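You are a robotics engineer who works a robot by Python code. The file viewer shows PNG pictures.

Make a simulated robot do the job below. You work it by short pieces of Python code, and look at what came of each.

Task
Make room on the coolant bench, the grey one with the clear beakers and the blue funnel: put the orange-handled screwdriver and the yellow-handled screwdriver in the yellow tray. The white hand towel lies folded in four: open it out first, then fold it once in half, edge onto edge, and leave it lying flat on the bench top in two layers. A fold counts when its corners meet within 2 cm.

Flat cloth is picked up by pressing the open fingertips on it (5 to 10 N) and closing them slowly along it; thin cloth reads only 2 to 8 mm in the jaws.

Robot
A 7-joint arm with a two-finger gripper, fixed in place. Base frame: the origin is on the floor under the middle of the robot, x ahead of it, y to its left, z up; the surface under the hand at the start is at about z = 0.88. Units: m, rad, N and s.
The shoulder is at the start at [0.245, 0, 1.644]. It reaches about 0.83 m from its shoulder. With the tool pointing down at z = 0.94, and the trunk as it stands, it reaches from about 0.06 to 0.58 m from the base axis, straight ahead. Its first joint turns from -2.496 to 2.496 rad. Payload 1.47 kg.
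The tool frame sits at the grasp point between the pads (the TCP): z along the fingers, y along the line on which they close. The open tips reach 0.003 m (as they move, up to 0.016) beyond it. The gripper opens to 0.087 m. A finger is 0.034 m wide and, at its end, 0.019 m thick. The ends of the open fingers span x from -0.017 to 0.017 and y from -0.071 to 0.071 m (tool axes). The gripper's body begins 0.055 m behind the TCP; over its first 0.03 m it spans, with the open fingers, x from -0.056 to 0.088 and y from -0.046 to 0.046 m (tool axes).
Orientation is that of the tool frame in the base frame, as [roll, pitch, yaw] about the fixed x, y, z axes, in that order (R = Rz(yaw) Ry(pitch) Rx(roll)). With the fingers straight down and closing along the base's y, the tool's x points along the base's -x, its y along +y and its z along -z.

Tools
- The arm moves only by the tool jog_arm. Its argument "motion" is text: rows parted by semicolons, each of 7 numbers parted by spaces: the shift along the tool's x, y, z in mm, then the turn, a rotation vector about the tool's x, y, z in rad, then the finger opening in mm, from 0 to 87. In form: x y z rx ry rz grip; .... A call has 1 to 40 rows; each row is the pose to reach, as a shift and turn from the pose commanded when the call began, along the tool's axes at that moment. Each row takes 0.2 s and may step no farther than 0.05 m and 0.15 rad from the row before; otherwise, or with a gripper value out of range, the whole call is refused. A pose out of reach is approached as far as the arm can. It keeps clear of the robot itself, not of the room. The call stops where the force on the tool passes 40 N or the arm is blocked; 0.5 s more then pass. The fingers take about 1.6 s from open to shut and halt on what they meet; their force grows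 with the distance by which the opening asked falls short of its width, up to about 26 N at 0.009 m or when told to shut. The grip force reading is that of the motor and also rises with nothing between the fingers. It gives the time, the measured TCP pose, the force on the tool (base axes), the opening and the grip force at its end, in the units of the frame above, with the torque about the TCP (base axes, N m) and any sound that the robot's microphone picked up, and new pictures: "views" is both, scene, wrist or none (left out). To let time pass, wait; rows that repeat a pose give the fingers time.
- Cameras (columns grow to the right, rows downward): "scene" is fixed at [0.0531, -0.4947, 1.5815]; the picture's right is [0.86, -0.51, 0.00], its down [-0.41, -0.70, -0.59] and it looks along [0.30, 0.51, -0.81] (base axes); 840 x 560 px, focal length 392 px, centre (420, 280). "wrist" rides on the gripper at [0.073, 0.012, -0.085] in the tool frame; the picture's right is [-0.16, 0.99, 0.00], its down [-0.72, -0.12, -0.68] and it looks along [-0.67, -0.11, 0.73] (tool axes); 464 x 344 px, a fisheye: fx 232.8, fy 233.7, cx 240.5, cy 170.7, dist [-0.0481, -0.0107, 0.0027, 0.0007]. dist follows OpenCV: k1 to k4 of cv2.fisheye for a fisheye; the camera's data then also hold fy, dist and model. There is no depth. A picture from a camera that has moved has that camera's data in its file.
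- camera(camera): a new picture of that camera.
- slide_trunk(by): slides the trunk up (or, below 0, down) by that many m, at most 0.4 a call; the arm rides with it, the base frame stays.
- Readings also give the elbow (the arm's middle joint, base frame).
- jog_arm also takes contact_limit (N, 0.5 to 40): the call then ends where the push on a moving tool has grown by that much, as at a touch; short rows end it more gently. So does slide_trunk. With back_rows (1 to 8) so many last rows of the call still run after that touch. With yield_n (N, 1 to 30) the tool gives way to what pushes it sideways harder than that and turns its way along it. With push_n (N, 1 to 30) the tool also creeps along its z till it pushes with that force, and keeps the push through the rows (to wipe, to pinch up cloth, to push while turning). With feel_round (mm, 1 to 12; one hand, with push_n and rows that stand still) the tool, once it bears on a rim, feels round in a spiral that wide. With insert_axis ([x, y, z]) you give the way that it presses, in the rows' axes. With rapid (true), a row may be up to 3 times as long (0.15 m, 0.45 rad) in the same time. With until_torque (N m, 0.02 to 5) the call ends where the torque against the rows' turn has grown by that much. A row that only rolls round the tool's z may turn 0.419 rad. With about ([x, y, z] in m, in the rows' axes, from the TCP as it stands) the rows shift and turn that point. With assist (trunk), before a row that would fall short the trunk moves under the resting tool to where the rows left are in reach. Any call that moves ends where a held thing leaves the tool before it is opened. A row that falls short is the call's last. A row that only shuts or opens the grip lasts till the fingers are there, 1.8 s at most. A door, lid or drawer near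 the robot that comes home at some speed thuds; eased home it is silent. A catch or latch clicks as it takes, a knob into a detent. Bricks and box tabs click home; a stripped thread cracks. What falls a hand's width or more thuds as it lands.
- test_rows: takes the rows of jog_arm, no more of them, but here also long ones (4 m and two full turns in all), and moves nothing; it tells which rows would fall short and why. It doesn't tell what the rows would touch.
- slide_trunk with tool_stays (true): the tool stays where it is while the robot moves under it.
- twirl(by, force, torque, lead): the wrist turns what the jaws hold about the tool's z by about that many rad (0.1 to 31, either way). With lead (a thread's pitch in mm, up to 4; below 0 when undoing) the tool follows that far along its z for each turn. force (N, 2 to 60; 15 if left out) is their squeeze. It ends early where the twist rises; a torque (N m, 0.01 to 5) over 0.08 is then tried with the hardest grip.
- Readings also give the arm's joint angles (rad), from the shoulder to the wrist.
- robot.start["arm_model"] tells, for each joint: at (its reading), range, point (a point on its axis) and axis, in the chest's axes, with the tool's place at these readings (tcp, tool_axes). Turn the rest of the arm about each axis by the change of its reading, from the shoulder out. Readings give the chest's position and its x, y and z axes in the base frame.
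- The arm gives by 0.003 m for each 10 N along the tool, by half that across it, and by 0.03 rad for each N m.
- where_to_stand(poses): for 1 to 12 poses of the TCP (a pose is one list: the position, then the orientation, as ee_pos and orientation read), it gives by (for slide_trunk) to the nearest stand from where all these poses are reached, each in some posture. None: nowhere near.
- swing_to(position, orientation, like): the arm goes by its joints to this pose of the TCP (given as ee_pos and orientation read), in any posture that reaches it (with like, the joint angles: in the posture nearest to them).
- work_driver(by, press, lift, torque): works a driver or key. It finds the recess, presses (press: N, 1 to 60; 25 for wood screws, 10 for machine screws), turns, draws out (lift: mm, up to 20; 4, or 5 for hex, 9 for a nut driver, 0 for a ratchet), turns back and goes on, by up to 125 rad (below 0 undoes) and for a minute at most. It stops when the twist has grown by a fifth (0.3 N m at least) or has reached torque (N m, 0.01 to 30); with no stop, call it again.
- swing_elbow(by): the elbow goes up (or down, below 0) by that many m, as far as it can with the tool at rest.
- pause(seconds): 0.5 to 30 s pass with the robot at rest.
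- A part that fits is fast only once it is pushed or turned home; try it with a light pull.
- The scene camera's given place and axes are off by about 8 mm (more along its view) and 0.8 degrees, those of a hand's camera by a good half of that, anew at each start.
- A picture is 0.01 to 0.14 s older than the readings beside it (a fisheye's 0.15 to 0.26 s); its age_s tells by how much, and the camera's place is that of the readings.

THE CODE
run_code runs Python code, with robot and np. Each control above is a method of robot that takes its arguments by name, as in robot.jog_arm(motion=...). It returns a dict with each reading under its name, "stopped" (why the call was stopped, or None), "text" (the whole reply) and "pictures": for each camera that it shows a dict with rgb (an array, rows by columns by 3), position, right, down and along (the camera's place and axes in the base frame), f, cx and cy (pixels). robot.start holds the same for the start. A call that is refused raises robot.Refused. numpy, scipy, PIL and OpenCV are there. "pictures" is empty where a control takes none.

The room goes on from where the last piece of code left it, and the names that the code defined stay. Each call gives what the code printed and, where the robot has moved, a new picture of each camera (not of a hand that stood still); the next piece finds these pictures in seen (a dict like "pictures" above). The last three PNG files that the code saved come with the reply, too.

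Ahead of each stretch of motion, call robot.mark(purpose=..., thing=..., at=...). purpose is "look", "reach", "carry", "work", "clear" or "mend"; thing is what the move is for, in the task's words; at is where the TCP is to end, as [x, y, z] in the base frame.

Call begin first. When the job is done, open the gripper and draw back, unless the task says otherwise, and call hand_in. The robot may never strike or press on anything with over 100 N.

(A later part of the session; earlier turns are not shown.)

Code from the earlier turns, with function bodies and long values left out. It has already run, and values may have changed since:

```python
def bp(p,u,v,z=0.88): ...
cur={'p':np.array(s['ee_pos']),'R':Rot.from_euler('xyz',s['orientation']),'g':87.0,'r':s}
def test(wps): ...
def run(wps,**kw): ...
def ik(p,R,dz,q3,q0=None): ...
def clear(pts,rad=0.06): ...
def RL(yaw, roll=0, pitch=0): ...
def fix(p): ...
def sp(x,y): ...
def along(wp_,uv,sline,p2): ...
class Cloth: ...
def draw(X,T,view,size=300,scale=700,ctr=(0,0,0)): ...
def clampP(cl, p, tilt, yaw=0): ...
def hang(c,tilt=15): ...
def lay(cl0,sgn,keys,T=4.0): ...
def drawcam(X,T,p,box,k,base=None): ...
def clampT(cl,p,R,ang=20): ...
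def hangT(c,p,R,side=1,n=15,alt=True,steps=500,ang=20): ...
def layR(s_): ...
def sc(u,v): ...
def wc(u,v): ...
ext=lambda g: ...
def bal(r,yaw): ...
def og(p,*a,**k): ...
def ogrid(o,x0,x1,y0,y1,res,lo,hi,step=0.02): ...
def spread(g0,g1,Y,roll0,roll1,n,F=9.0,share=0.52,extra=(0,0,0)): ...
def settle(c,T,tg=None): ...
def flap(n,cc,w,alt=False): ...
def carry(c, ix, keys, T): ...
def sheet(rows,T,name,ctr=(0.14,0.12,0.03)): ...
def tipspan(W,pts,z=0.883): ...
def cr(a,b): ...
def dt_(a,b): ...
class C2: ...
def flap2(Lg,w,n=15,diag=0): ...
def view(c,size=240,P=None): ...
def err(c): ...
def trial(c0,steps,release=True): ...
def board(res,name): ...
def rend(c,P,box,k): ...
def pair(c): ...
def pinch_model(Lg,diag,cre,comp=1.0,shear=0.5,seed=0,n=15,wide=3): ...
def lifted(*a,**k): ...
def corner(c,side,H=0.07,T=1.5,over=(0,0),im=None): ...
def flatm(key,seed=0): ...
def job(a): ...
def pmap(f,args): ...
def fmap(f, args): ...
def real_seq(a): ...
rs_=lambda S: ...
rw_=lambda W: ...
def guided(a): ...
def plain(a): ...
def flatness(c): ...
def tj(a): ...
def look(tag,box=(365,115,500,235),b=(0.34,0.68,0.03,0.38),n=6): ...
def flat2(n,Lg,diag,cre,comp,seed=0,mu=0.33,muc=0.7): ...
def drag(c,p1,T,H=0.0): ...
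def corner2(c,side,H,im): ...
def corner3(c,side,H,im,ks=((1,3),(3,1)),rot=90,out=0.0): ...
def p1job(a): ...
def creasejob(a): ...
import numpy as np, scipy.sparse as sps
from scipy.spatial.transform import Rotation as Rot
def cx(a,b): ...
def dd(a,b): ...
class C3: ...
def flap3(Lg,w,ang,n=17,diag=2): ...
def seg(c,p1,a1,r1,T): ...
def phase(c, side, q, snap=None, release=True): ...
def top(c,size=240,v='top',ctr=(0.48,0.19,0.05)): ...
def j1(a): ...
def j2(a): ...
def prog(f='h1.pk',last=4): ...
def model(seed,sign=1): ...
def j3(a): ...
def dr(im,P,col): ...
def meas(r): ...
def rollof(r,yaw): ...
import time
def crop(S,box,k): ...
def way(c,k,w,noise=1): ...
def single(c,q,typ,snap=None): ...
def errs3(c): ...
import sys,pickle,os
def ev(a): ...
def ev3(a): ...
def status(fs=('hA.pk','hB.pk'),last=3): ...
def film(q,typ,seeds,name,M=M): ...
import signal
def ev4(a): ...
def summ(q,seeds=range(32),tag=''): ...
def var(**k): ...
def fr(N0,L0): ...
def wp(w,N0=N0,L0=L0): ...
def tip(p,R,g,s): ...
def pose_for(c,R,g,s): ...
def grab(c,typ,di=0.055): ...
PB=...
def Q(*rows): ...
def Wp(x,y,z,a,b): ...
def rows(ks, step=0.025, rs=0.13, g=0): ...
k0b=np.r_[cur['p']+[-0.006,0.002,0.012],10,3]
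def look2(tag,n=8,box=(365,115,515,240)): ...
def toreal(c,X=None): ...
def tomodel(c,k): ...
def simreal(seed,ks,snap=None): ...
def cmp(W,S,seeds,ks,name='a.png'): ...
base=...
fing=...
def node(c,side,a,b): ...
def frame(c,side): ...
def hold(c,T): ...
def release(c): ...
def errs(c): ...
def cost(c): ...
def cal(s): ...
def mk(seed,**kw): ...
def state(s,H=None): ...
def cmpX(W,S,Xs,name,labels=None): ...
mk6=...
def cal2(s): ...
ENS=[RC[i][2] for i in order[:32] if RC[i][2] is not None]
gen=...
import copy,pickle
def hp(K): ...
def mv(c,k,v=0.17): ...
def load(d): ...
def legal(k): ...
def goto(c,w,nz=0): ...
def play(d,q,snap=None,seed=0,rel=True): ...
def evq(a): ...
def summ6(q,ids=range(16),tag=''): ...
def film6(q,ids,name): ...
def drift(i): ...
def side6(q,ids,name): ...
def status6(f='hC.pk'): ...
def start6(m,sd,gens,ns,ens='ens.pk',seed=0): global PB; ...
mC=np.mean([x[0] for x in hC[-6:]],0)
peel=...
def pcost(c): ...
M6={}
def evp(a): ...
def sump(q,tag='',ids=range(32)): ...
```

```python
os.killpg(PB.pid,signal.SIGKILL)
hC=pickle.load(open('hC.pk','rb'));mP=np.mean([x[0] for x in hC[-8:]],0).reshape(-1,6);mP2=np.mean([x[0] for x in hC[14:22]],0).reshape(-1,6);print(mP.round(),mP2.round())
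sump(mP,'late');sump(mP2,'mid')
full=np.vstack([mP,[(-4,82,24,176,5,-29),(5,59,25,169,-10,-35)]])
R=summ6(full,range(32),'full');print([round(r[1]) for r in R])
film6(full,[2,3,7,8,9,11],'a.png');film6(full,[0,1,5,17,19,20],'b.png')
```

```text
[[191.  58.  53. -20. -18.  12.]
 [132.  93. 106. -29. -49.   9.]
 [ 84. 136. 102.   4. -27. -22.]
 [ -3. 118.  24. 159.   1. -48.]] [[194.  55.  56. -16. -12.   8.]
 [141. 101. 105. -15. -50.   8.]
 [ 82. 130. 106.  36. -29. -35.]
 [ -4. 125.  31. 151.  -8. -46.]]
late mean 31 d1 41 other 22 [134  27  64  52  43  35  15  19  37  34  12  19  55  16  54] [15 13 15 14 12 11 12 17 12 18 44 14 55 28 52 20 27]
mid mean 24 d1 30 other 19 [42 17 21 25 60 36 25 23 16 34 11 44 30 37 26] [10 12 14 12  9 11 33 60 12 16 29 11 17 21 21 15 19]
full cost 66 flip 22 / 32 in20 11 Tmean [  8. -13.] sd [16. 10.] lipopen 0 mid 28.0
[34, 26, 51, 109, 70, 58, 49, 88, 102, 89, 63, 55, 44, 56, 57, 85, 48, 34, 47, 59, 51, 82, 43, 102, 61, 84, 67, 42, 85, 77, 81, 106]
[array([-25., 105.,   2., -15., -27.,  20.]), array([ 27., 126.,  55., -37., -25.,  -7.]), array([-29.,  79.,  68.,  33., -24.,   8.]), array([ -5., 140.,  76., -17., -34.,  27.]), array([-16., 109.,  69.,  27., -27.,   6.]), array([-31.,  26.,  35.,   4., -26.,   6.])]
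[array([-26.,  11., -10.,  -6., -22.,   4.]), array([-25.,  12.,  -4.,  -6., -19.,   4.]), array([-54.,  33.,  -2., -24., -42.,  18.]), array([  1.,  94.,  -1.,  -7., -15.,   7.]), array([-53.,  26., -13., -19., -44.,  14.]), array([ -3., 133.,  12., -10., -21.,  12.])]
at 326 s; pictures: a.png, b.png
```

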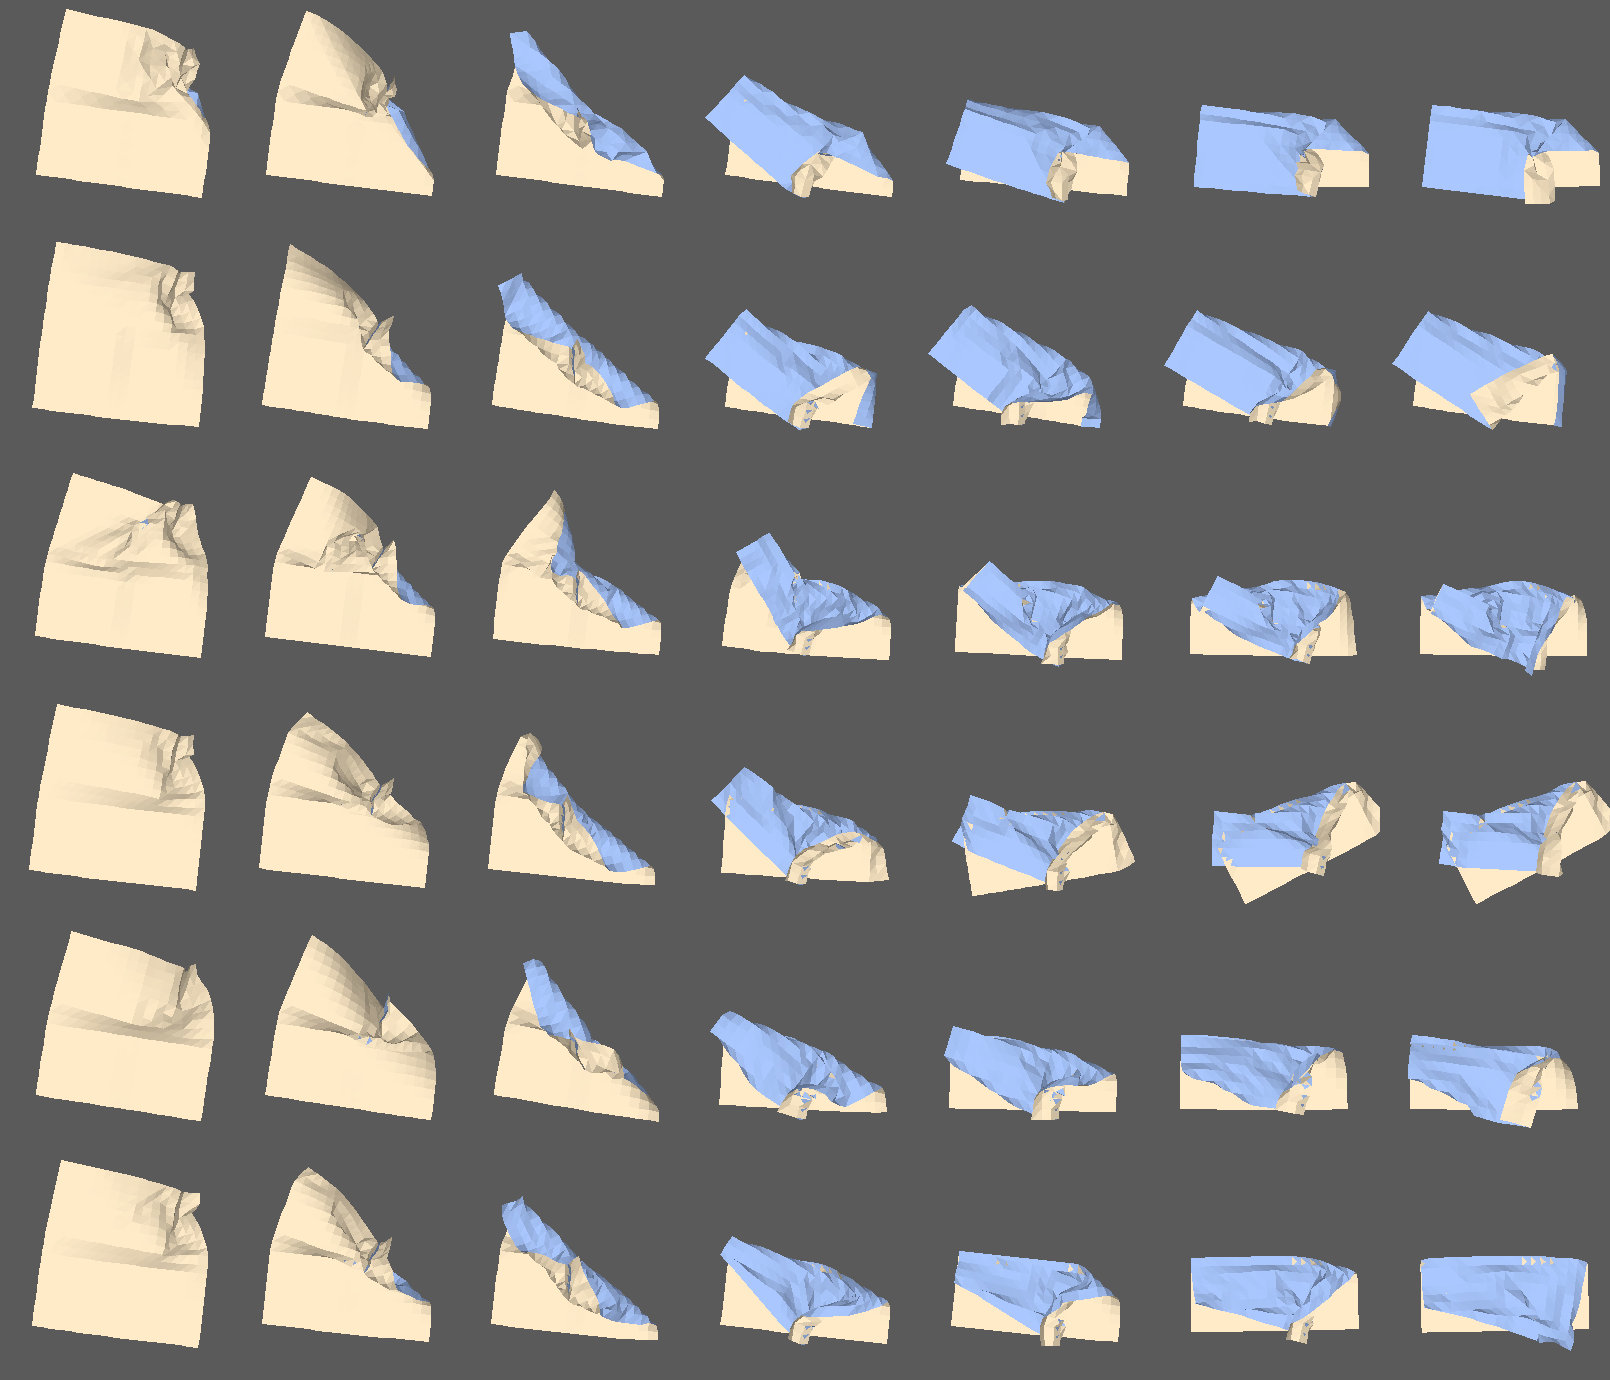

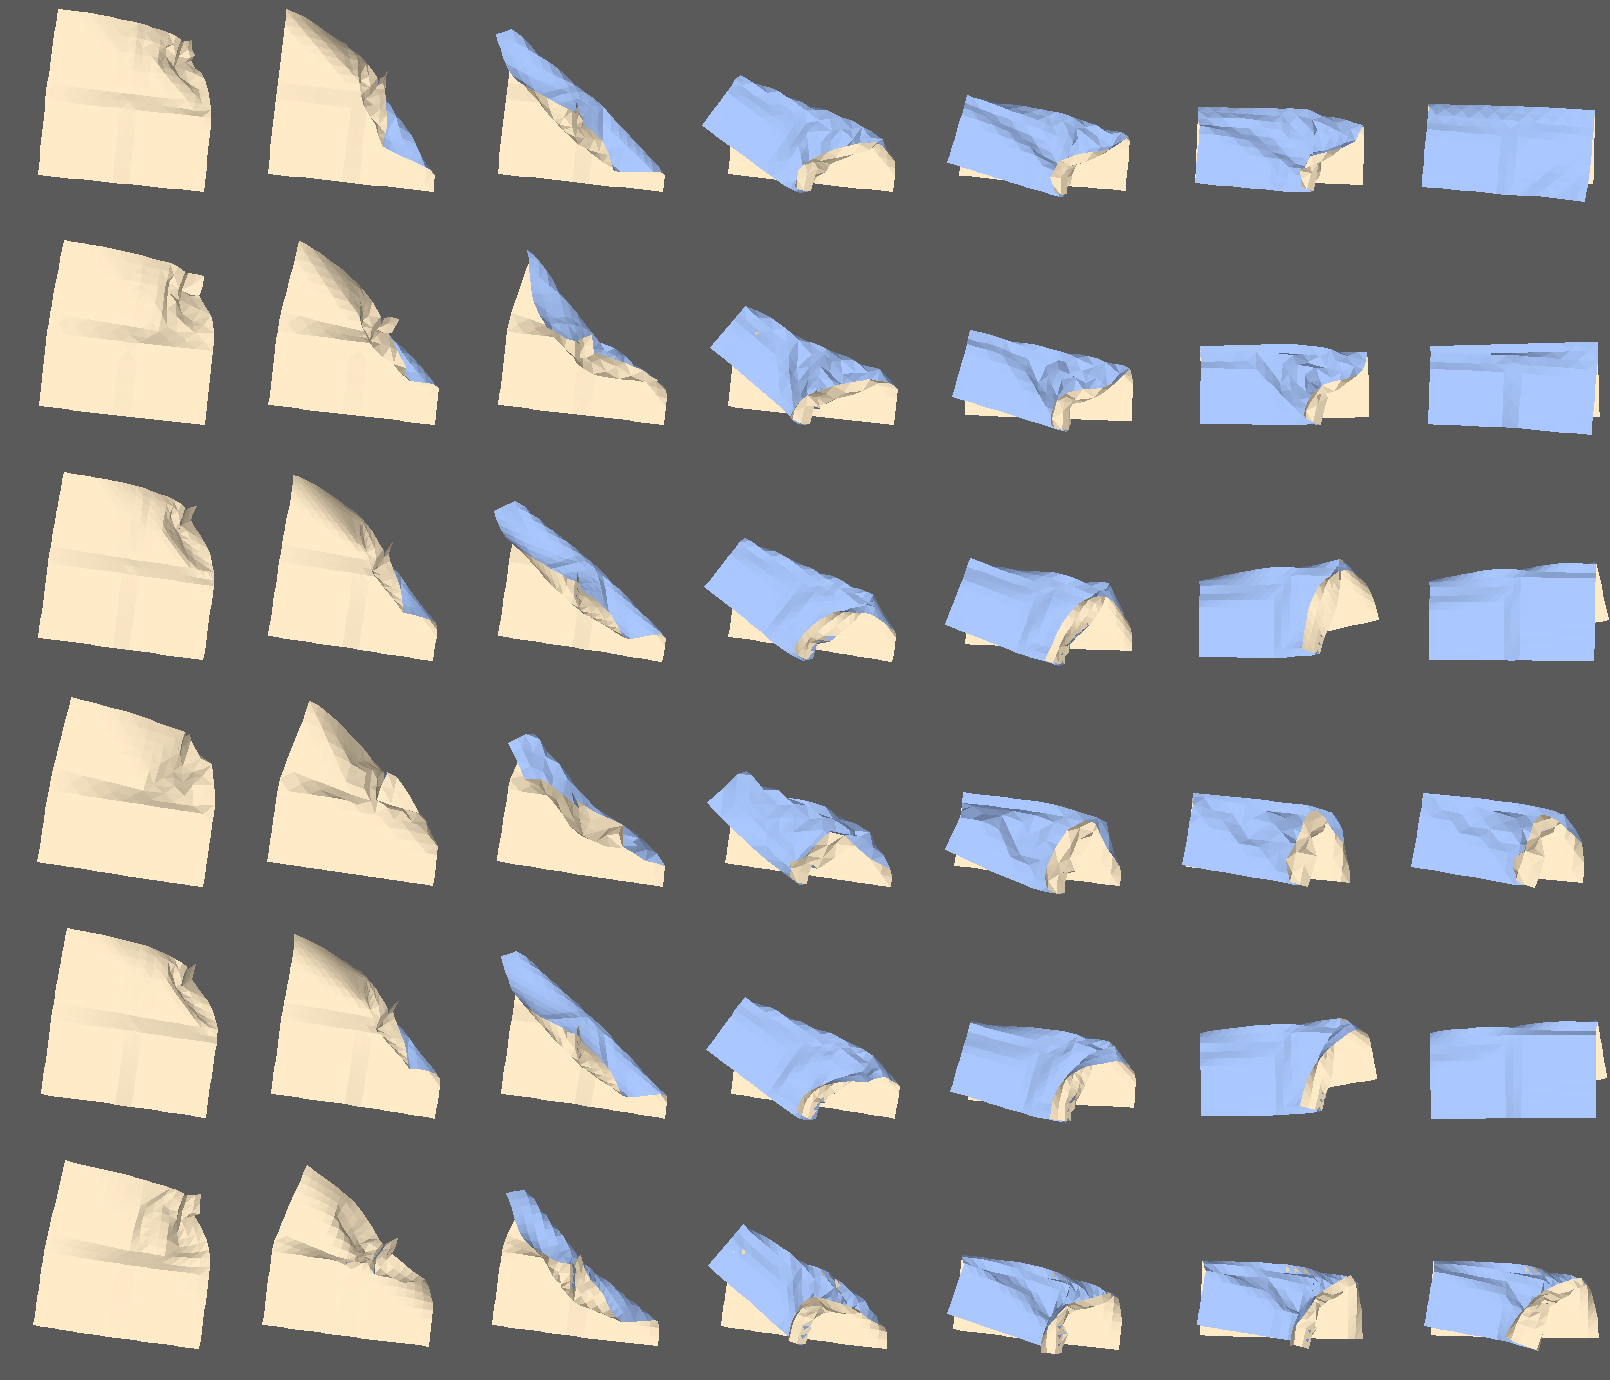

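```python
Wc=mC.reshape(-1,6)
cands={'p+c':np.vstack([mP2[:3],Wc[2:]]),
 'p+c2':np.vstack([mP2[:3],[(10,125,40,130,-20,-42),(2,85,40,170,0,-32),(8,52,26,172,-10,-35)]]),
 'p+c3':np.vstack([mP2,[(12,85,50,170,-5,-35),(9,50,26,172,-10,-35)]]),
 'p+c4':np.vstack([mP2[:3],[(20,120,65,90,-30,-38),(5,85,45,140,-15,-38),(9,50,26,172,-10,-35)]])}
for k,q in cands.items():
    R=summ6(q,range(32),k);print([round(r[1]) for r in R])
```

```text
p+c cost 57 flip 25 / 32 in20 14 Tmean [ 2. -4.] sd [22. 11.] lipopen 4 mid 21.0
[51, 107, 22, 78, 35, 54, 47, 41, 65, 48, 51, 78, 41, 46, 46, 54, 81, 79, 33, 54, 75, 75, 35, 53, 46, 81, 73, 35, 41, 40, 88, 69]
p+c2 cost 61 flip 27 / 32 in20 13 Tmean [ 5. -4.] sd [21. 12.] lipopen 2 mid 27.0
[55, 48, 34, 60, 52, 54, 49, 49, 69, 78, 61, 73, 70, 65, 49, 53, 118, 93, 63, 57, 74, 25, 41, 37, 65, 87, 33, 84, 47, 103, 80, 31]
p+c3 cost 62 flip 28 / 32 in20 9 Tmean [15. -9.] sd [18. 11.] lipopen 1 mid 29.0
[50, 61, 32, 54, 54, 65, 41, 49, 72, 96, 70, 108, 27, 57, 101, 62, 107, 94, 48, 62, 83, 43, 28, 56, 68, 80, 63, 70, 58, 59, 46, 24]
p+c4 cost 61 flip 25 / 32 in20 8 Tmean [ 5. -4.] sd [26. 11.] lipopen 2 mid 26.0
[50, 58, 47, 84, 58, 62, 64, 40, 64, 63, 59, 84, 42, 51, 37, 48, 64, 87, 66, 70, 75, 57, 35, 62, 58, 75, 68, 83, 73, 50, 71, 47]
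at 326 s; pictures: none, as the robot has not moved
```

```python
O1=(196,55,48,-10,-20,4)
cands={'o1+c':np.vstack([O1,Wc[1:]]),
 'o2+c':np.vstack([O1,(150,85,85,0,-47,0),Wc[1:]]),
 'o3+c':np.vstack([O1,(150,90,85,0,-47,0),(88,118,92,55,-31,-33),Wc[2:]])}
for k,q in cands.items():
    R=summ6(q,range(32),k);print([round(r[1]) for r in R])
```

```text
o1+c cost 62 flip 19 / 32 in20 7 Tmean [7. 1.] sd [24. 10.] lipopen 12 mid 9.0
[35, 34, 37, 11, 36, 46, 82, 111, 72, 12, 38, 65, 103, 48, 132, 30, 93, 96, 27, 54, 46, 85, 72, 62, 110, 80, 71, 64, 27, 112, 69, 37]
o2+c cost 55 flip 20 / 32 in20 11 Tmean [-5.  1.] sd [19.  8.] lipopen 13 mid 9.0
[34, 51, 15, 13, 39, 58, 37, 117, 61, 24, 50, 55, 14, 28, 78, 37, 83, 60, 32, 49, 76, 90, 31, 67, 19, 81, 136, 117, 29, 86, 65, 23]
o3+c cost 58 flip 21 / 32 in20 11 Tmean [ 5. -1.] sd [23.  8.] lipopen 11 mid 12.0
[97, 46, 25, 56, 38, 49, 53, 125, 67, 65, 39, 63, 8, 45, 97, 50, 81, 26, 25, 60, 78, 61, 29, 86, 36, 102, 136, 33, 20, 38, 63, 45]
at 326 s; pictures: none, as the robot has not moved
```

```python
def RK(k): return Rot.from_rotvec(np.radians([-k[5],k[4],0]))*RL(k[3],0,0)
N0=np.array([0.400,0.078]); L0=np.array([0.430,0.313])
def K6(w):
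    ex,ey=fr(N0,L0); return M6['legal'](np.r_[N0+ex*w[0]/1000+ey*w[1]/1000,0.882+w[2]/1000,w[3:]])
def rows6(ks,step=0.028,rs=0.135,g=0):
    ks=[np.array(k,float) for k in ks]; Ls=[0]
    for a,b in zip(ks[:-1],ks[1:]): Ls.append(Ls[-1]+max(np.linalg.norm(b[:3]-a[:3])/step,max((RK(a).inv()*RK(b)).magnitude(),np.radians(np.linalg.norm(b[3:]-a[3:])))/rs,1e-3))
    n=int(np.ceil(Ls[-1])); t=np.linspace(0,Ls[-1],n+1)[1:]
    K=np.array(ks); P=np.stack([np.interp(t,Ls,K[:,i]) for i in range(6)],1)
    return [(p[:3],RK(p),g) for p in P]
def chk(ks,q0=None,q3s=(-0.35,-0.1,0.1)):
    q0=np.array(cur['r']['joint angles']) if q0 is None else q0
    for k in ks:
        for q3 in q3s:
            q,e,pts=ik(k[:3],RK(k),-0.123,q3,q0)
            print(k.round(3),q3,q.round(2),round(e,4),clear(pts),'wrist',pts[-2].round(2))
            if q3==q3s[1]: qn=q
        q0=qn
kn=np.r_[cur['p'],97,-44.7,-5.5]; print((RK(kn).inv()*cur['R']).magnitude(),cur['p'])
KA,KB=K6(O1),K6((150,88,88,-5,-47,2))
w=rows6([kn,KA,KB]);print(len(w),test(w));chk([KA,KB])
```

```text
0.0006760455901193799 [0.55260603 0.14183814 0.924     ]
18 every row is in reach
[  0.601   0.108   0.93  -10.    -20.      4.   ] -0.35 [ 0.01  0.05 -0.35  0.36 -0.79 -0.42  0.27] 0.0 [0.155 0.206 0.122] wrist [0.54 0.12 1.1 ]
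[  0.601   0.108   0.93  -10.    -20.      4.   ] -0.1 [-0.32  0.06 -0.1   0.39 -0.37 -0.48  0.49] 0.0 [0.126 0.21  0.122] wrist [0.54 0.12 1.1 ]
[  0.601   0.108   0.93  -10.    -20.      4.   ] 0.1 [-0.54  0.06  0.1   0.39 -0.04 -0.5   0.7 ] 0.0 [0.121 0.212 0.122] wrist [0.54 0.12 1.1 ]
[  0.56    0.146   0.97   -5.    -47.      2.   ] -0.35 [-0.43 -0.07 -0.35  0.45 -1.03 -0.26  0.54] 0.0 [0.109 0.168 0.115] wrist [0.43 0.15 1.1 ]
[  0.56    0.146   0.97   -5.    -47.      2.   ] -0.1 [-0.73 -0.06 -0.1   0.47 -0.77 -0.36  0.86] 0.0 [0.075 0.168 0.115] wrist [0.43 0.15 1.1 ]
[  0.56    0.146   0.97   -5.    -47.      2.   ] 0.1 [-0.93 -0.06  0.1   0.48 -0.51 -0.43  1.13] 0.0 [0.073 0.168 0.115] wrist [0.43 0.15 1.1 ]
at 326 s; pictures: scene, wrist
```

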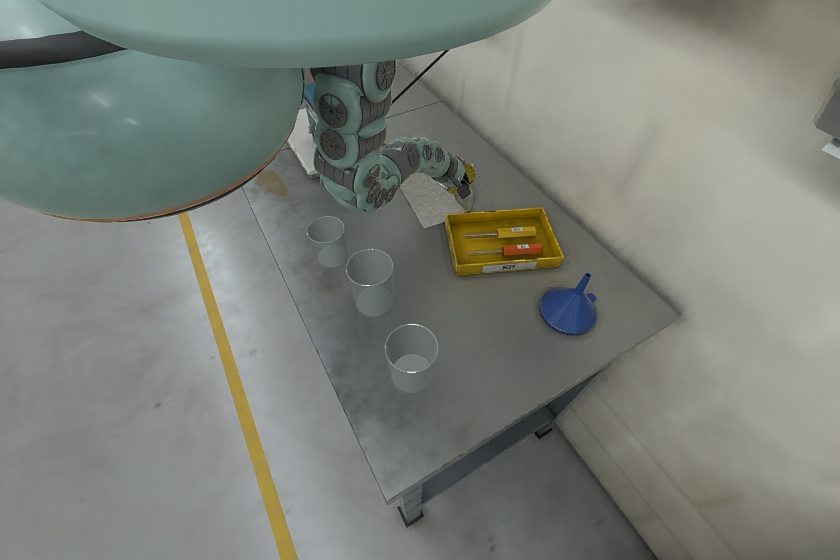

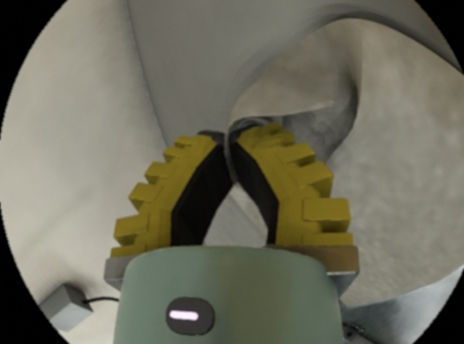

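```python
robot.mark(purpose="mend",thing="white hand towel",at=list(KA[:3]))
r=run(rows6([kn,KA]))
look2(78)
def st2(i,H):
    c=M6['load'](ENS[i])
    for k in H: M6['mv'](c,k)
    M6['hold'](c,0.15);return c
def kmeas(r,k): return np.r_[r['ee_pos'],k[3:]]
H2=[kmeas(r,KA)]
```

```text
{'stopped': None, 'time': 329.6, 'ee_pos': [0.5978, 0.1056, 0.9288], 'orientation': [-3.126, 0.351, 2.968], 'wrist_force': [-1.2, -0.3, 0.8], 'opening': 0.0021, 'gripper_force': 7.2, 'elbow': [0.364, 0.1105, 1.1532], 'joint angles': [0.051, 0.038, -0.379, 0.353, -0.852, -0.408, 0.255], 'chest position': [-0.0002, 0.0002, 1.4355]}
['ft_torque: [0.03, -0.01, 0.02]', "joints allow a turn about the tool's z of: [2.793, -4.014]"]
at 330 s; pictures: scene, wrist, a.png, c.png, b.png
```

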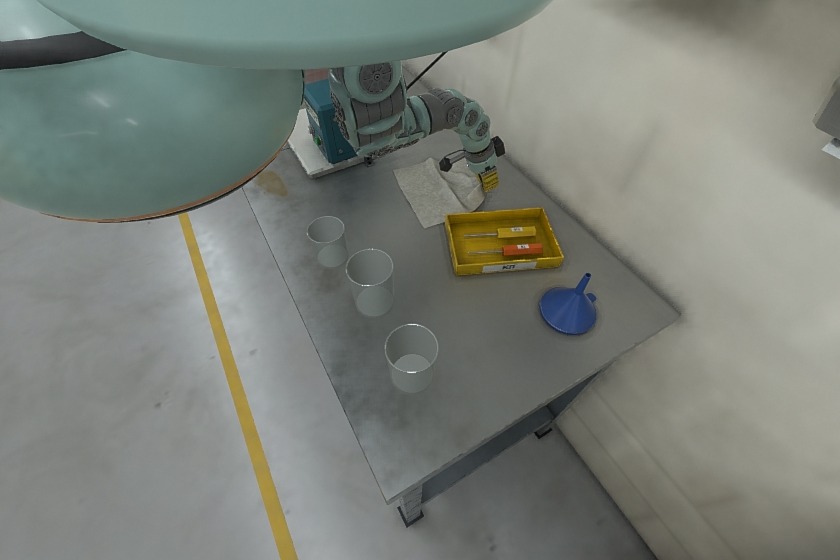

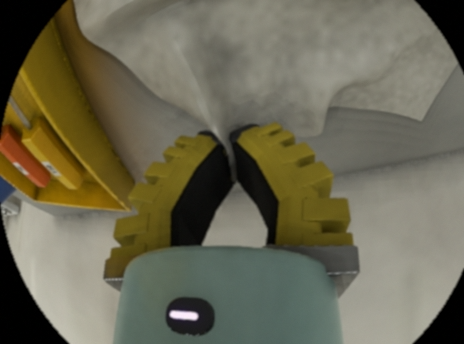

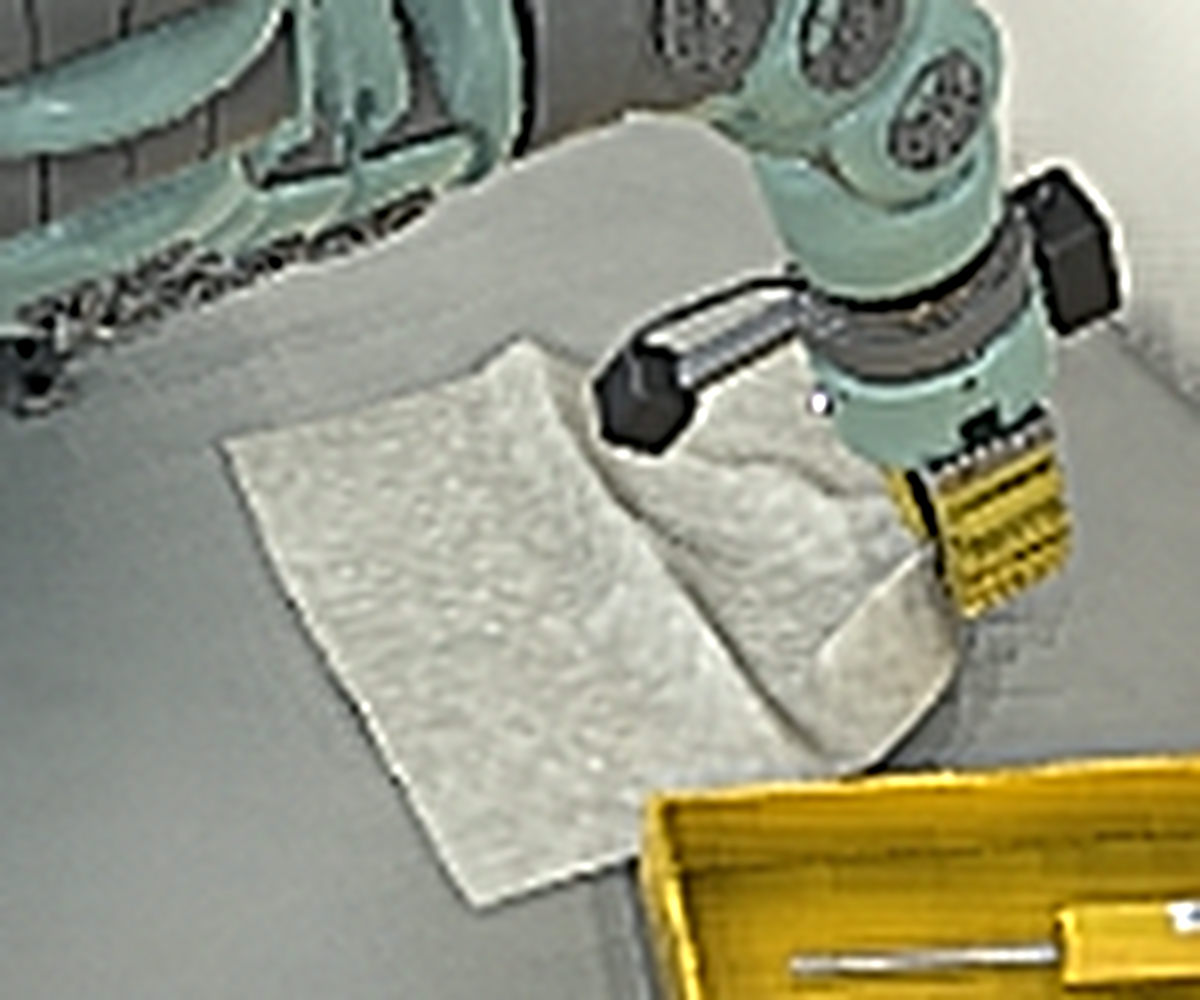

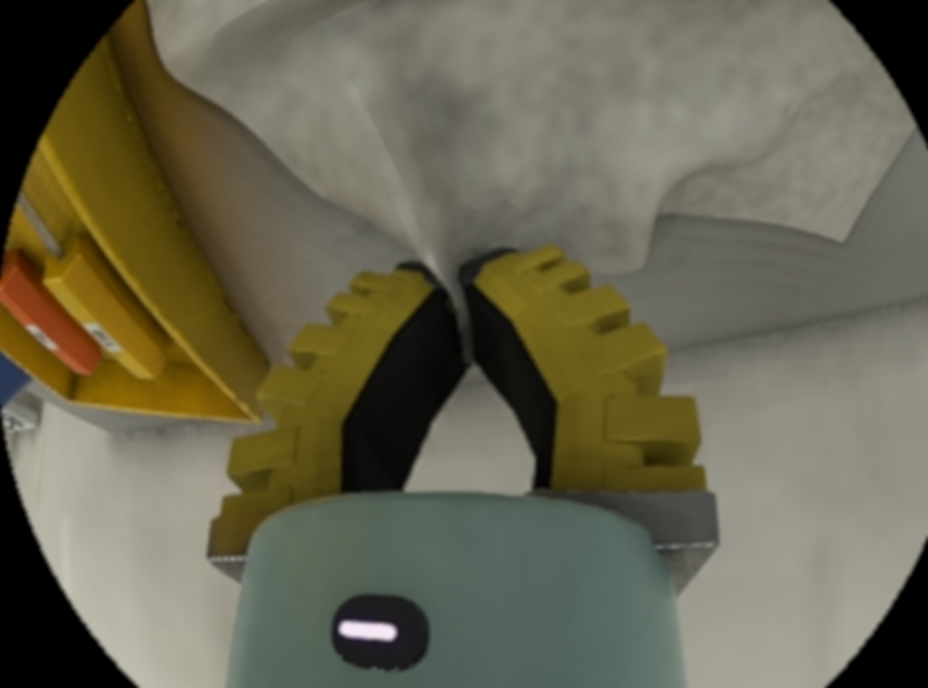

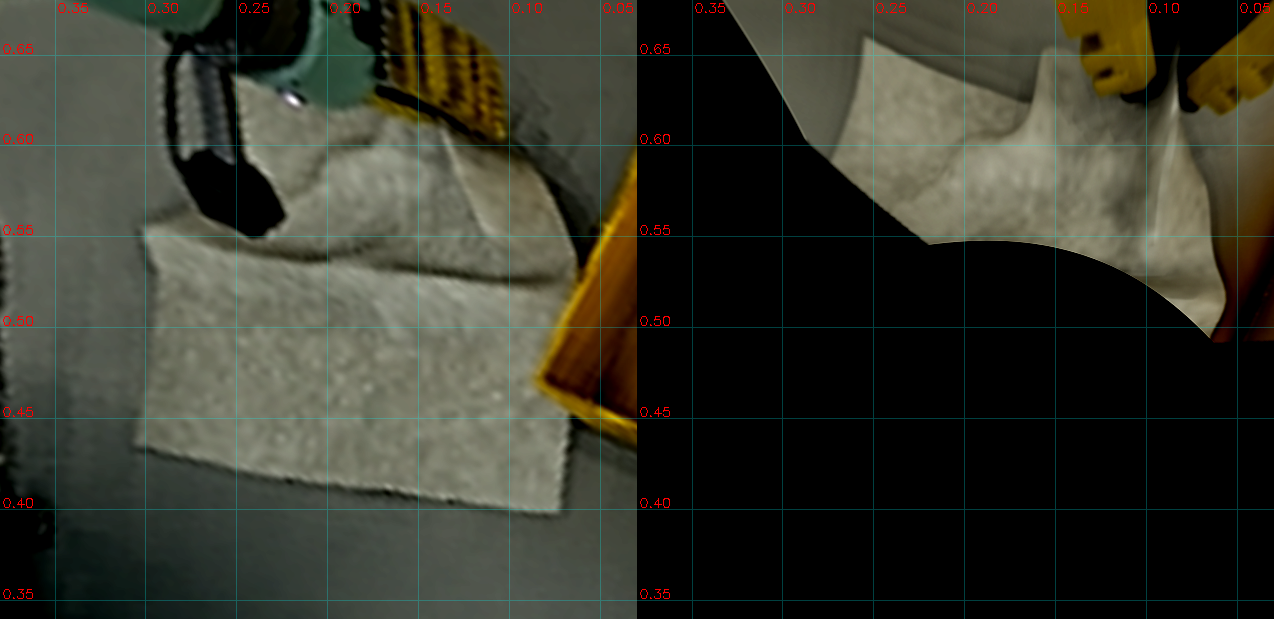

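```python
def obs2(i):
    c=st2(i,H2);n=c.n;X=c.x.reshape(n,n,3)
    return c.x[-1].copy(),c.x[0].copy(),c.x[n-1].copy(),X[n//2-1:n//2+2,-1,2].max(),X[n//2-1:n//2+2,n//2,2].max(),c.x.copy(),c.T
R=fmap(obs2,range(32))
sc=[]
for i,x in enumerate(R):
    d=np.array([np.linalg.norm(x[0][:2]-[0.659,0.256]),np.linalg.norm(x[1][:2]-[0.400,0.078]),np.linalg.norm(x[2][:2]-[0.438,0.311])])*1000;sc.append(np.linalg.norm(d))
    print(i,ENS[i]['par']['diag'],(x[0]*1000).round(),d.round(),round(x[3]*1000),round(x[4]*1000))
o_=np.argsort(sc)
cmpX(W78,S78,[R[i][5:] for i in o_[:5]],'a.png',[(int(i),int(ENS[i]['par']['diag'])) for i in o_[:5]]);cmpX(W78,S78,[R[i][5:] for i in o_[5:10]],'b.png',[(int(i),int(ENS[i]['par']['diag'])) for i in o_[5:10]])
```

```text
0 2 [654. 279.   0.] [24.  3. 10.] 13 16
1 2 [658. 274.   0.] [18.  5. 15.] 3 11
2 2 [659. 278.  -0.] [22.  6. 14.] 0 7
3 1 [657. 277.   0.] [21. 10. 17.] 0 8
4 1 [656. 278.   0.] [22. 14. 19.] 0 6
5 0 [651. 283.   0.] [28.  9. 23.] 3 7
6 2 [662. 272.   0.] [16.  2.  9.] 4 11
7 1 [656. 256.   0.] [ 3. 11. 13.] 1 11
8 1 [656. 277.   0.] [21.  9. 18.] 0 10
9 1 [658. 269.   0.] [13.  9. 15.] 1 12
10 0 [661. 277.   0.] [21.  3. 11.] 4 11
11 1 [657. 274.   0.] [18. 11. 17.] 1 10
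12 1 [661. 268.   0.] [12.  7. 12.] 0 12
13 2 [666. 276.   0.] [21.  5.  7.] 3 4
14 1 [656. 275.   0.] [19. 13. 18.] 0 10
15 1 [652. 275.   0.] [20.  7. 22.] 1 12
16 1 [659. 274.   0.] [18.  3. 14.] 0 13
17 2 [658. 265.  -0.] [ 9.  6. 10.] 6 14
18 1 [651. 278.   0.] [23. 14. 23.] 2 9
19 0 [658. 276.   0.] [20.  8. 16.] 4 8
20 1 [656. 275.   0.] [19. 13. 18.] 1 11
21 1 [659. 269.   0.] [13. 10. 14.] 0 12
22 2 [667. 276.  -0.] [21.  2.  7.] 1 3
23 2 [662. 263.   0.] [8. 9. 9.] 1 12
24 2 [658. 279.  -0.] [23.  9. 17.] 0 8
25 2 [660. 274.   0.] [18.  7. 13.] 1 9
26 2 [667. 253.   0.] [9. 5. 3.] 4 14
27 1 [661. 270.   0.] [14.  4. 12.] 0 11
28 2 [658. 266.   0.] [10.  8. 13.] 2 13
29 2 [656. 274.  -0.] [19.  9. 18.] 1 11
30 1 [663. 265.   0.] [10. 10.  9.] 1 11
31 2 [657. 268.  -0.] [12. 10. 15.] 1 12
at 330 s; pictures: a.png, b.png
```

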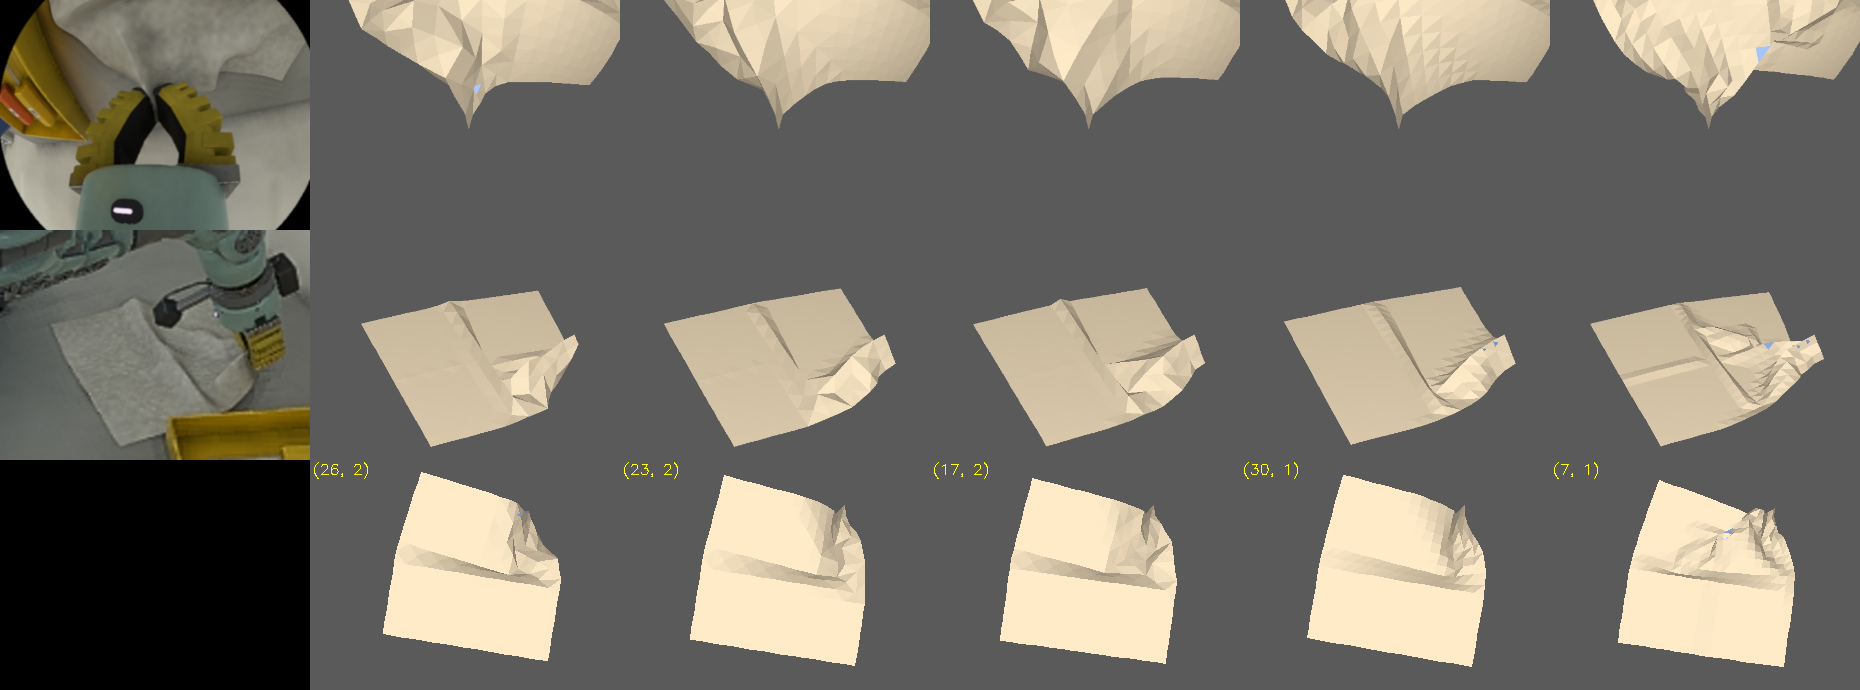

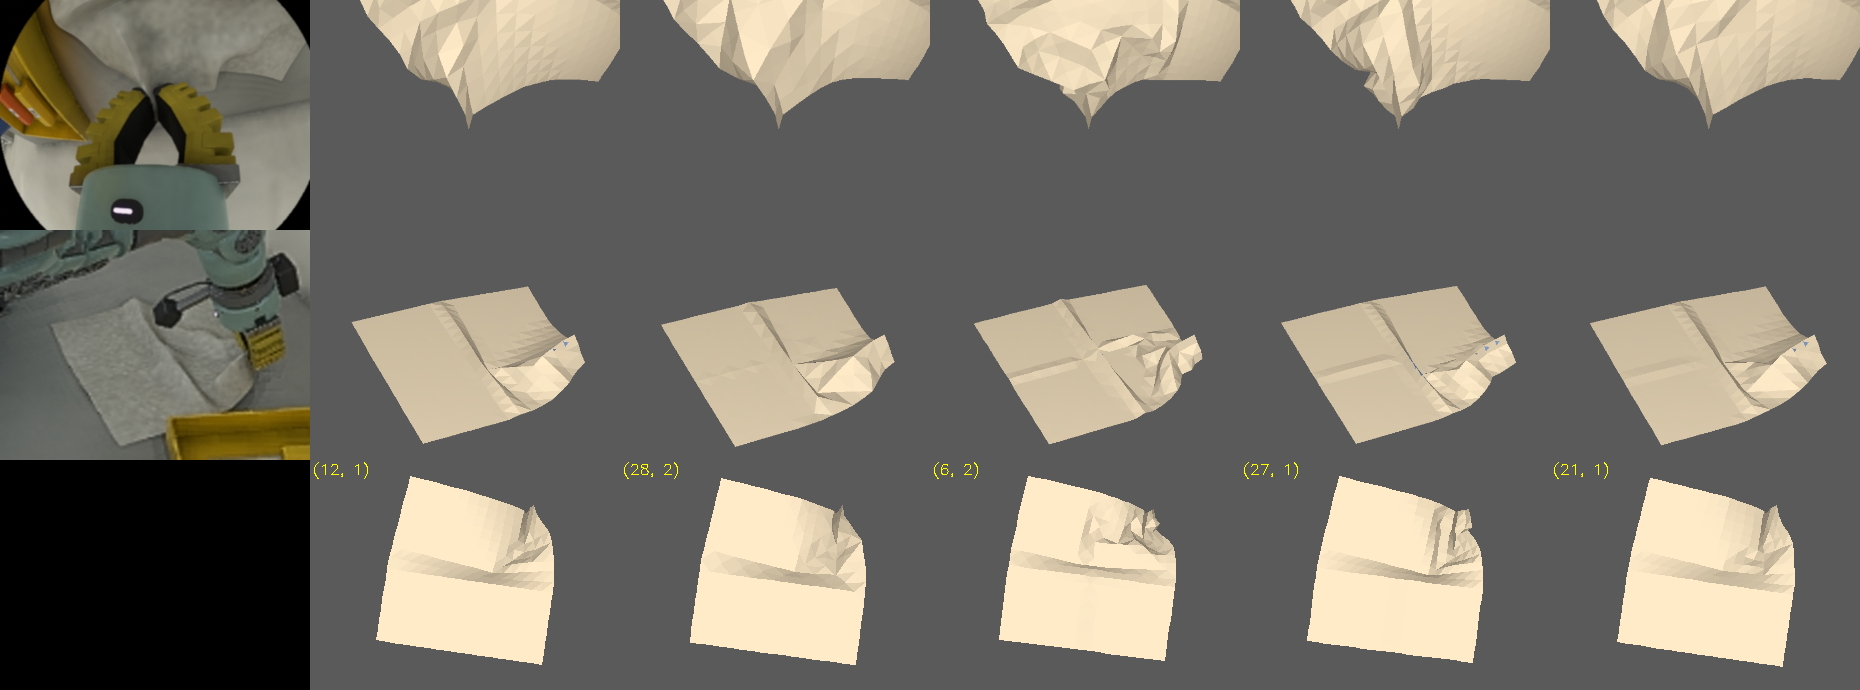

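```python
base7=base.replace("s.th0[c2&(ua[:,0]+ub[:,0]<L)]=cre;s.th0[c2&(ua[:,0]+ub[:,0]>L)]=-cre","s.th0[c2&(ua[:,0]+ub[:,0]<L)]=-cre2;s.th0[c2&(ua[:,0]+ub[:,0]>L)]=cre2").replace("seed=0,org=","seed=0,cre2=0.,org=")
mk7=mk6.replace("cre=r.uniform(0.4,2.0)","cre=r.uniform(0.9,2.4),cre2=r.uniform(0.5,2.0)").replace("b=0.001","b=0.0008+r.uniform(0,0.005)*np.clip(u[:,0]/0.119,0,1)").replace("c.k0=np.array([0.622,0.1059,0.8982,0,0])","c.k0=np.array([0.622,0.1059,0.8982,0,0,0])").replace("Lg=r.uniform(0.009,0.018)","Lg=r.uniform(0.010,0.018)").replace("a=0.0065-0.018*(u[:,1]+0.119)","a=0.007-0.014*(u[:,1]+0.119)")
M6={};exec(base7+fing+mk7+gen+peel,M6)
HA=[np.r_[k0b[:3],10,-0.5,3],np.r_[0.55,0.1416,0.9219,97,-44.2,-5.4]]
HA=[HA[0],np.r_[(HA[0][:3]+HA[1][:3])/2,53.5,-19.1,14.1],HA[1]]
def cal3(s):
    try:
        c=M6['mk'](s);n=c.n
        for k in HA: M6['mv'](c,k)
        M6['hold'](c,0.1)
        T,N_,L_=c.x[-1],c.x[0],c.x[n-1]
        d=np.array([np.linalg.norm(T[:2]-[0.637,0.215])/20,np.linalg.norm(N_[:2]-[0.400,0.078])/10,np.linalg.norm(L_[:2]-[0.436,0.311])/9])*1000
        if not np.linalg.norm(d)<2.0: return 99,d,None
        for k in H2: M6['mv'](c,k)
        M6['hold'](c,0.15);X=c.x.reshape(n,n,3);T,N_,L_=c.x[-1],c.x[0],c.x[n-1]
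        hump=np.linalg.norm(X[-1,n//2]-[0.612,0.150,0.022])
        d=np.r_[d,np.array([np.linalg.norm(T[:2]-[0.659,0.256])/10,np.linalg.norm(N_[:2]-[0.400,0.078])/10,np.linalg.norm(L_[:2]-[0.438,0.311])/10,hump/14,abs(X[n//2,-1,2]-0.014)/12])*1000]
        return np.linalg.norm(d),d,c.__dict__
    except Exception as e: return 99,repr(e),None
# hump position by triangulation is hidden in the scene view; use the wrist ray at 22 mm height
print(bp(fix(W78),321,134,0.904))
t=time.time();RC=[x for x in fmap(cal3,range(440)) if x[2] is not None];print(time.time()-t,len(RC))
RC.sort(key=lambda x:x[0])
for x in RC[:25]: print(round(x[0],2),x[1].round(1),' '.join('%s=%.3g'%kv for kv in x[2]['par'].items()))
```

```text
[0.62179415 0.15321575 0.904     ]
343.9388942718506 43
2.49 [1.1 0.4 0.5 0.8 1.2 0.6 0.9 1.1] n=19 dt=0.0003 Lg=0.0105 diag=1 cre=1.29 cre2=1.67 comp=0.764 shear=0.419 muc=0.614 mu=0.372
2.68 [0.6 0.5 0.2 0.9 0.6 1.2 1.7 1. ] n=17 dt=0.0003 Lg=0.011 diag=2 cre=2.29 cre2=1.23 comp=0.848 shear=0.553 muc=0.503 mu=0.314
2.9 [1.7 0.5 0.4 0.8 0.5 0.5 1.6 1.2] n=19 dt=0.0003 Lg=0.0115 diag=2 cre=0.901 cre2=0.945 comp=0.351 shear=0.524 muc=0.487 mu=0.326
2.92 [1.6 0.6 0.3 1.1 0.6 0.4 1.6 1.2] n=19 dt=0.0003 Lg=0.0109 diag=2 cre=1.03 cre2=1.42 comp=0.603 shear=0.951 muc=0.662 mu=0.375
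2.92 [1.8 0.4 0.4 0.9 0.5 0.4 1.6 1.1] n=19 dt=0.0004 Lg=0.0107 diag=2 cre=2.14 cre2=1.67 comp=0.871 shear=0.55 muc=0.835 mu=0.284
2.96 [0.4 0.3 0.5 1.6 0.6 0.9 2.1 0.6] n=21 dt=0.0004 Lg=0.0104 diag=2 cre=1.53 cre2=1.17 comp=0.864 shear=0.377 muc=0.593 mu=0.314
3.04 [1.6 0.3 0.8 1.1 0.6 0.9 1.6 0.9] n=17 dt=0.0004 Lg=0.0116 diag=1 cre=2.14 cre2=1.28 comp=0.526 shear=0.446 muc=0.567 mu=0.397
3.04 [1.7 0.6 0.6 0.8 0.5 0.9 1.7 1. ] n=19 dt=0.0003 Lg=0.0115 diag=2 cre=0.949 cre2=1.38 comp=0.464 shear=0.64 muc=0.726 mu=0.259
3.09 [1.7 0.5 0.6 1.4 0.5 1.  1.6 0.6] n=19 dt=0.0003 Lg=0.0148 diag=2 cre=2.06 cre2=1.1 comp=0.638 shear=0.934 muc=0.65 mu=0.3
3.11 [0.3 0.6 0.4 1.8 0.4 0.8 2.2 0.5] n=21 dt=0.0004 Lg=0.0138 diag=2 cre=2.3 cre2=1.87 comp=0.894 shear=0.342 muc=0.549 mu=0.312
3.11 [1.5 0.2 0.8 1.1 0.6 0.9 1.7 1.1] n=17 dt=0.0004 Lg=0.0107 diag=1 cre=2.05 cre2=1.91 comp=0.501 shear=0.346 muc=0.531 mu=0.362
3.12 [1.2 0.2 0.6 1.7 0.1 1.2 1.7 0.7] n=19 dt=0.0004 Lg=0.013 diag=1 cre=1.4 cre2=1.96 comp=0.64 shear=0.834 muc=0.678 mu=0.364
3.17 [1.7 0.6 0.7 1.1 0.8 0.8 1.7 1.1] n=19 dt=0.0004 Lg=0.0114 diag=2 cre=1.09 cre2=1.1 comp=0.858 shear=0.658 muc=0.523 mu=0.374
3.19 [1.7 0.6 0.7 0.9 0.7 0.8 1.8 1.1] n=19 dt=0.0004 Lg=0.0113 diag=2 cre=1.14 cre2=0.594 comp=0.724 shear=0.724 muc=0.541 mu=0.385
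3.19 [1.2 0.3 0.4 1.9 0.1 1.2 1.7 0.6] n=19 dt=0.0003 Lg=0.0112 diag=1 cre=2.13 cre2=0.936 comp=0.359 shear=0.694 muc=0.745 mu=0.346
3.26 [1.8 0.2 0.7 1.3 0.5 1.  1.8 0.9] n=19 dt=0.0004 Lg=0.0152 diag=1 cre=1.9 cre2=2 comp=0.931 shear=0.838 muc=0.604 mu=0.33
3.27 [0.3 0.4 0.3 2.1 0.4 0.8 2.2 0.6] n=21 dt=0.0004 Lg=0.0112 diag=2 cre=2.09 cre2=1.13 comp=0.95 shear=0.597 muc=0.597 mu=0.309
3.29 [0.8 1.  1.2 1.1 1.2 1.1 1.6 1.1] n=17 dt=0.0003 Lg=0.014 diag=1 cre=1.68 cre2=1.61 comp=0.745 shear=0.481 muc=0.779 mu=0.32
3.34 [1.4 0.4 1.3 1.4 1.  1.2 1.5 0.9] n=17 dt=0.0003 Lg=0.0165 diag=1 cre=2.27 cre2=0.686 comp=0.701 shear=0.302 muc=0.671 mu=0.325
3.34 [1.  0.9 1.2 1.2 1.3 1.2 1.5 1. ] n=17 dt=0.0003 Lg=0.0175 diag=1 cre=2.22 cre2=1.61 comp=0.804 shear=0.662 muc=0.831 mu=0.384
3.42 [1.3 0.4 0.7 1.7 0.5 0.8 2.2 0.9] n=21 dt=0.0004 Lg=0.0137 diag=0 cre=1.53 cre2=1.22 comp=0.743 shear=0.987 muc=0.628 mu=0.371
3.48 [1.2 0.2 0.7 1.7 0.7 1.5 1.8 1.1] n=19 dt=0.0004 Lg=0.0117 diag=1 cre=1.93 cre2=1.02 comp=0.635 shear=0.712 muc=0.711 mu=0.24
3.52 [1.1 0.1 0.8 1.9 0.7 1.6 1.6 1. ] n=19 dt=0.0003 Lg=0.0135 diag=1 cre=2.02 cre2=1.04 comp=0.584 shear=0.726 muc=0.608 mu=0.294
3.55 [1.5 1.  0.2 1.5 1.3 1.4 1.5 1.1] n=19 dt=0.0003 Lg=0.0145 diag=0 cre=1.26 cre2=1.44 comp=0.994 shear=0.391 muc=0.519 mu=0.266
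3.57 [1.1 1.  1.2 1.4 1.3 1.4 1.5 1. ] n=17 dt=0.0003 Lg=0.0152 diag=1 cre=2.08 cre2=0.931 comp=0.643 shear=0.513 muc=0.661 mu=0.332
at 330 s; pictures: none, as the robot has not moved
```

```python
ENS=[x[2] for x in RC[:32]];pickle.dump(ENS,open('ens3.pk','wb'))
A1=np.vstack([(150,85,85,0,-47,0),Wc[1:]])
A2=np.vstack([mP2[1:3],Wc[2:]])
A3=np.vstack([(215,40,40,-15,-20,4),(150,85,85,0,-47,0),Wc[1:]])
A4=np.vstack([(215,40,40,-15,-20,4),mP2[1:3],Wc[2:]])
for k,q in (('A1',A1),('A2',A2),('A3',A3),('A4',A4)):
    R=summ6(q,range(32),k);print([round(r[1]) for r in R])
```

```text
A1 cost 55 flip 17 / 32 in20 7 Tmean [ 4. -5.] sd [21.  8.] lipopen 15 mid 10.0
[66, 66, 21, 40, 48, 93, 84, 95, 58, 36, 39, 80, 87, 24, 76, 25, 26, 78, 16, 58, 54, 60, 73, 64, 52, 45, 36, 46, 11, 76, 63, 70]
A2 cost 64 flip 21 / 32 in20 8 Tmean [-4. -4.] sd [20. 10.] lipopen 3 mid 26.0
[112, 56, 58, 59, 71, 45, 35, 75, 74, 49, 76, 40, 41, 68, 56, 78, 92, 75, 79, 83, 56, 106, 81, 78, 35, 53, 52, 55, 28, 66, 77, 47]
A3 cost 64 flip 15 / 32 in20 7 Tmean [ 5. -2.] sd [26.  9.] lipopen 13 mid 13.0
[109, 38, 83, 37, 88, 36, 60, 105, 94, 42, 39, 80, 37, 35, 72, 82, 46, 62, 42, 67, 49, 88, 50, 80, 57, 45, 55, 44, 98, 86, 57, 80]
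A4 cost 63 flip 22 / 32 in20 12 Tmean [ 0. -4.] sd [18.  9.] lipopen 1 mid 25.0
[140, 42, 45, 61, 87, 52, 73, 74, 113, 45, 79, 87, 38, 50, 97, 98, 38, 32, 29, 72, 45, 57, 69, 78, 22, 46, 49, 53, 58, 61, 74, 49]
at 330 s; pictures: none, as the robot has not moved
```

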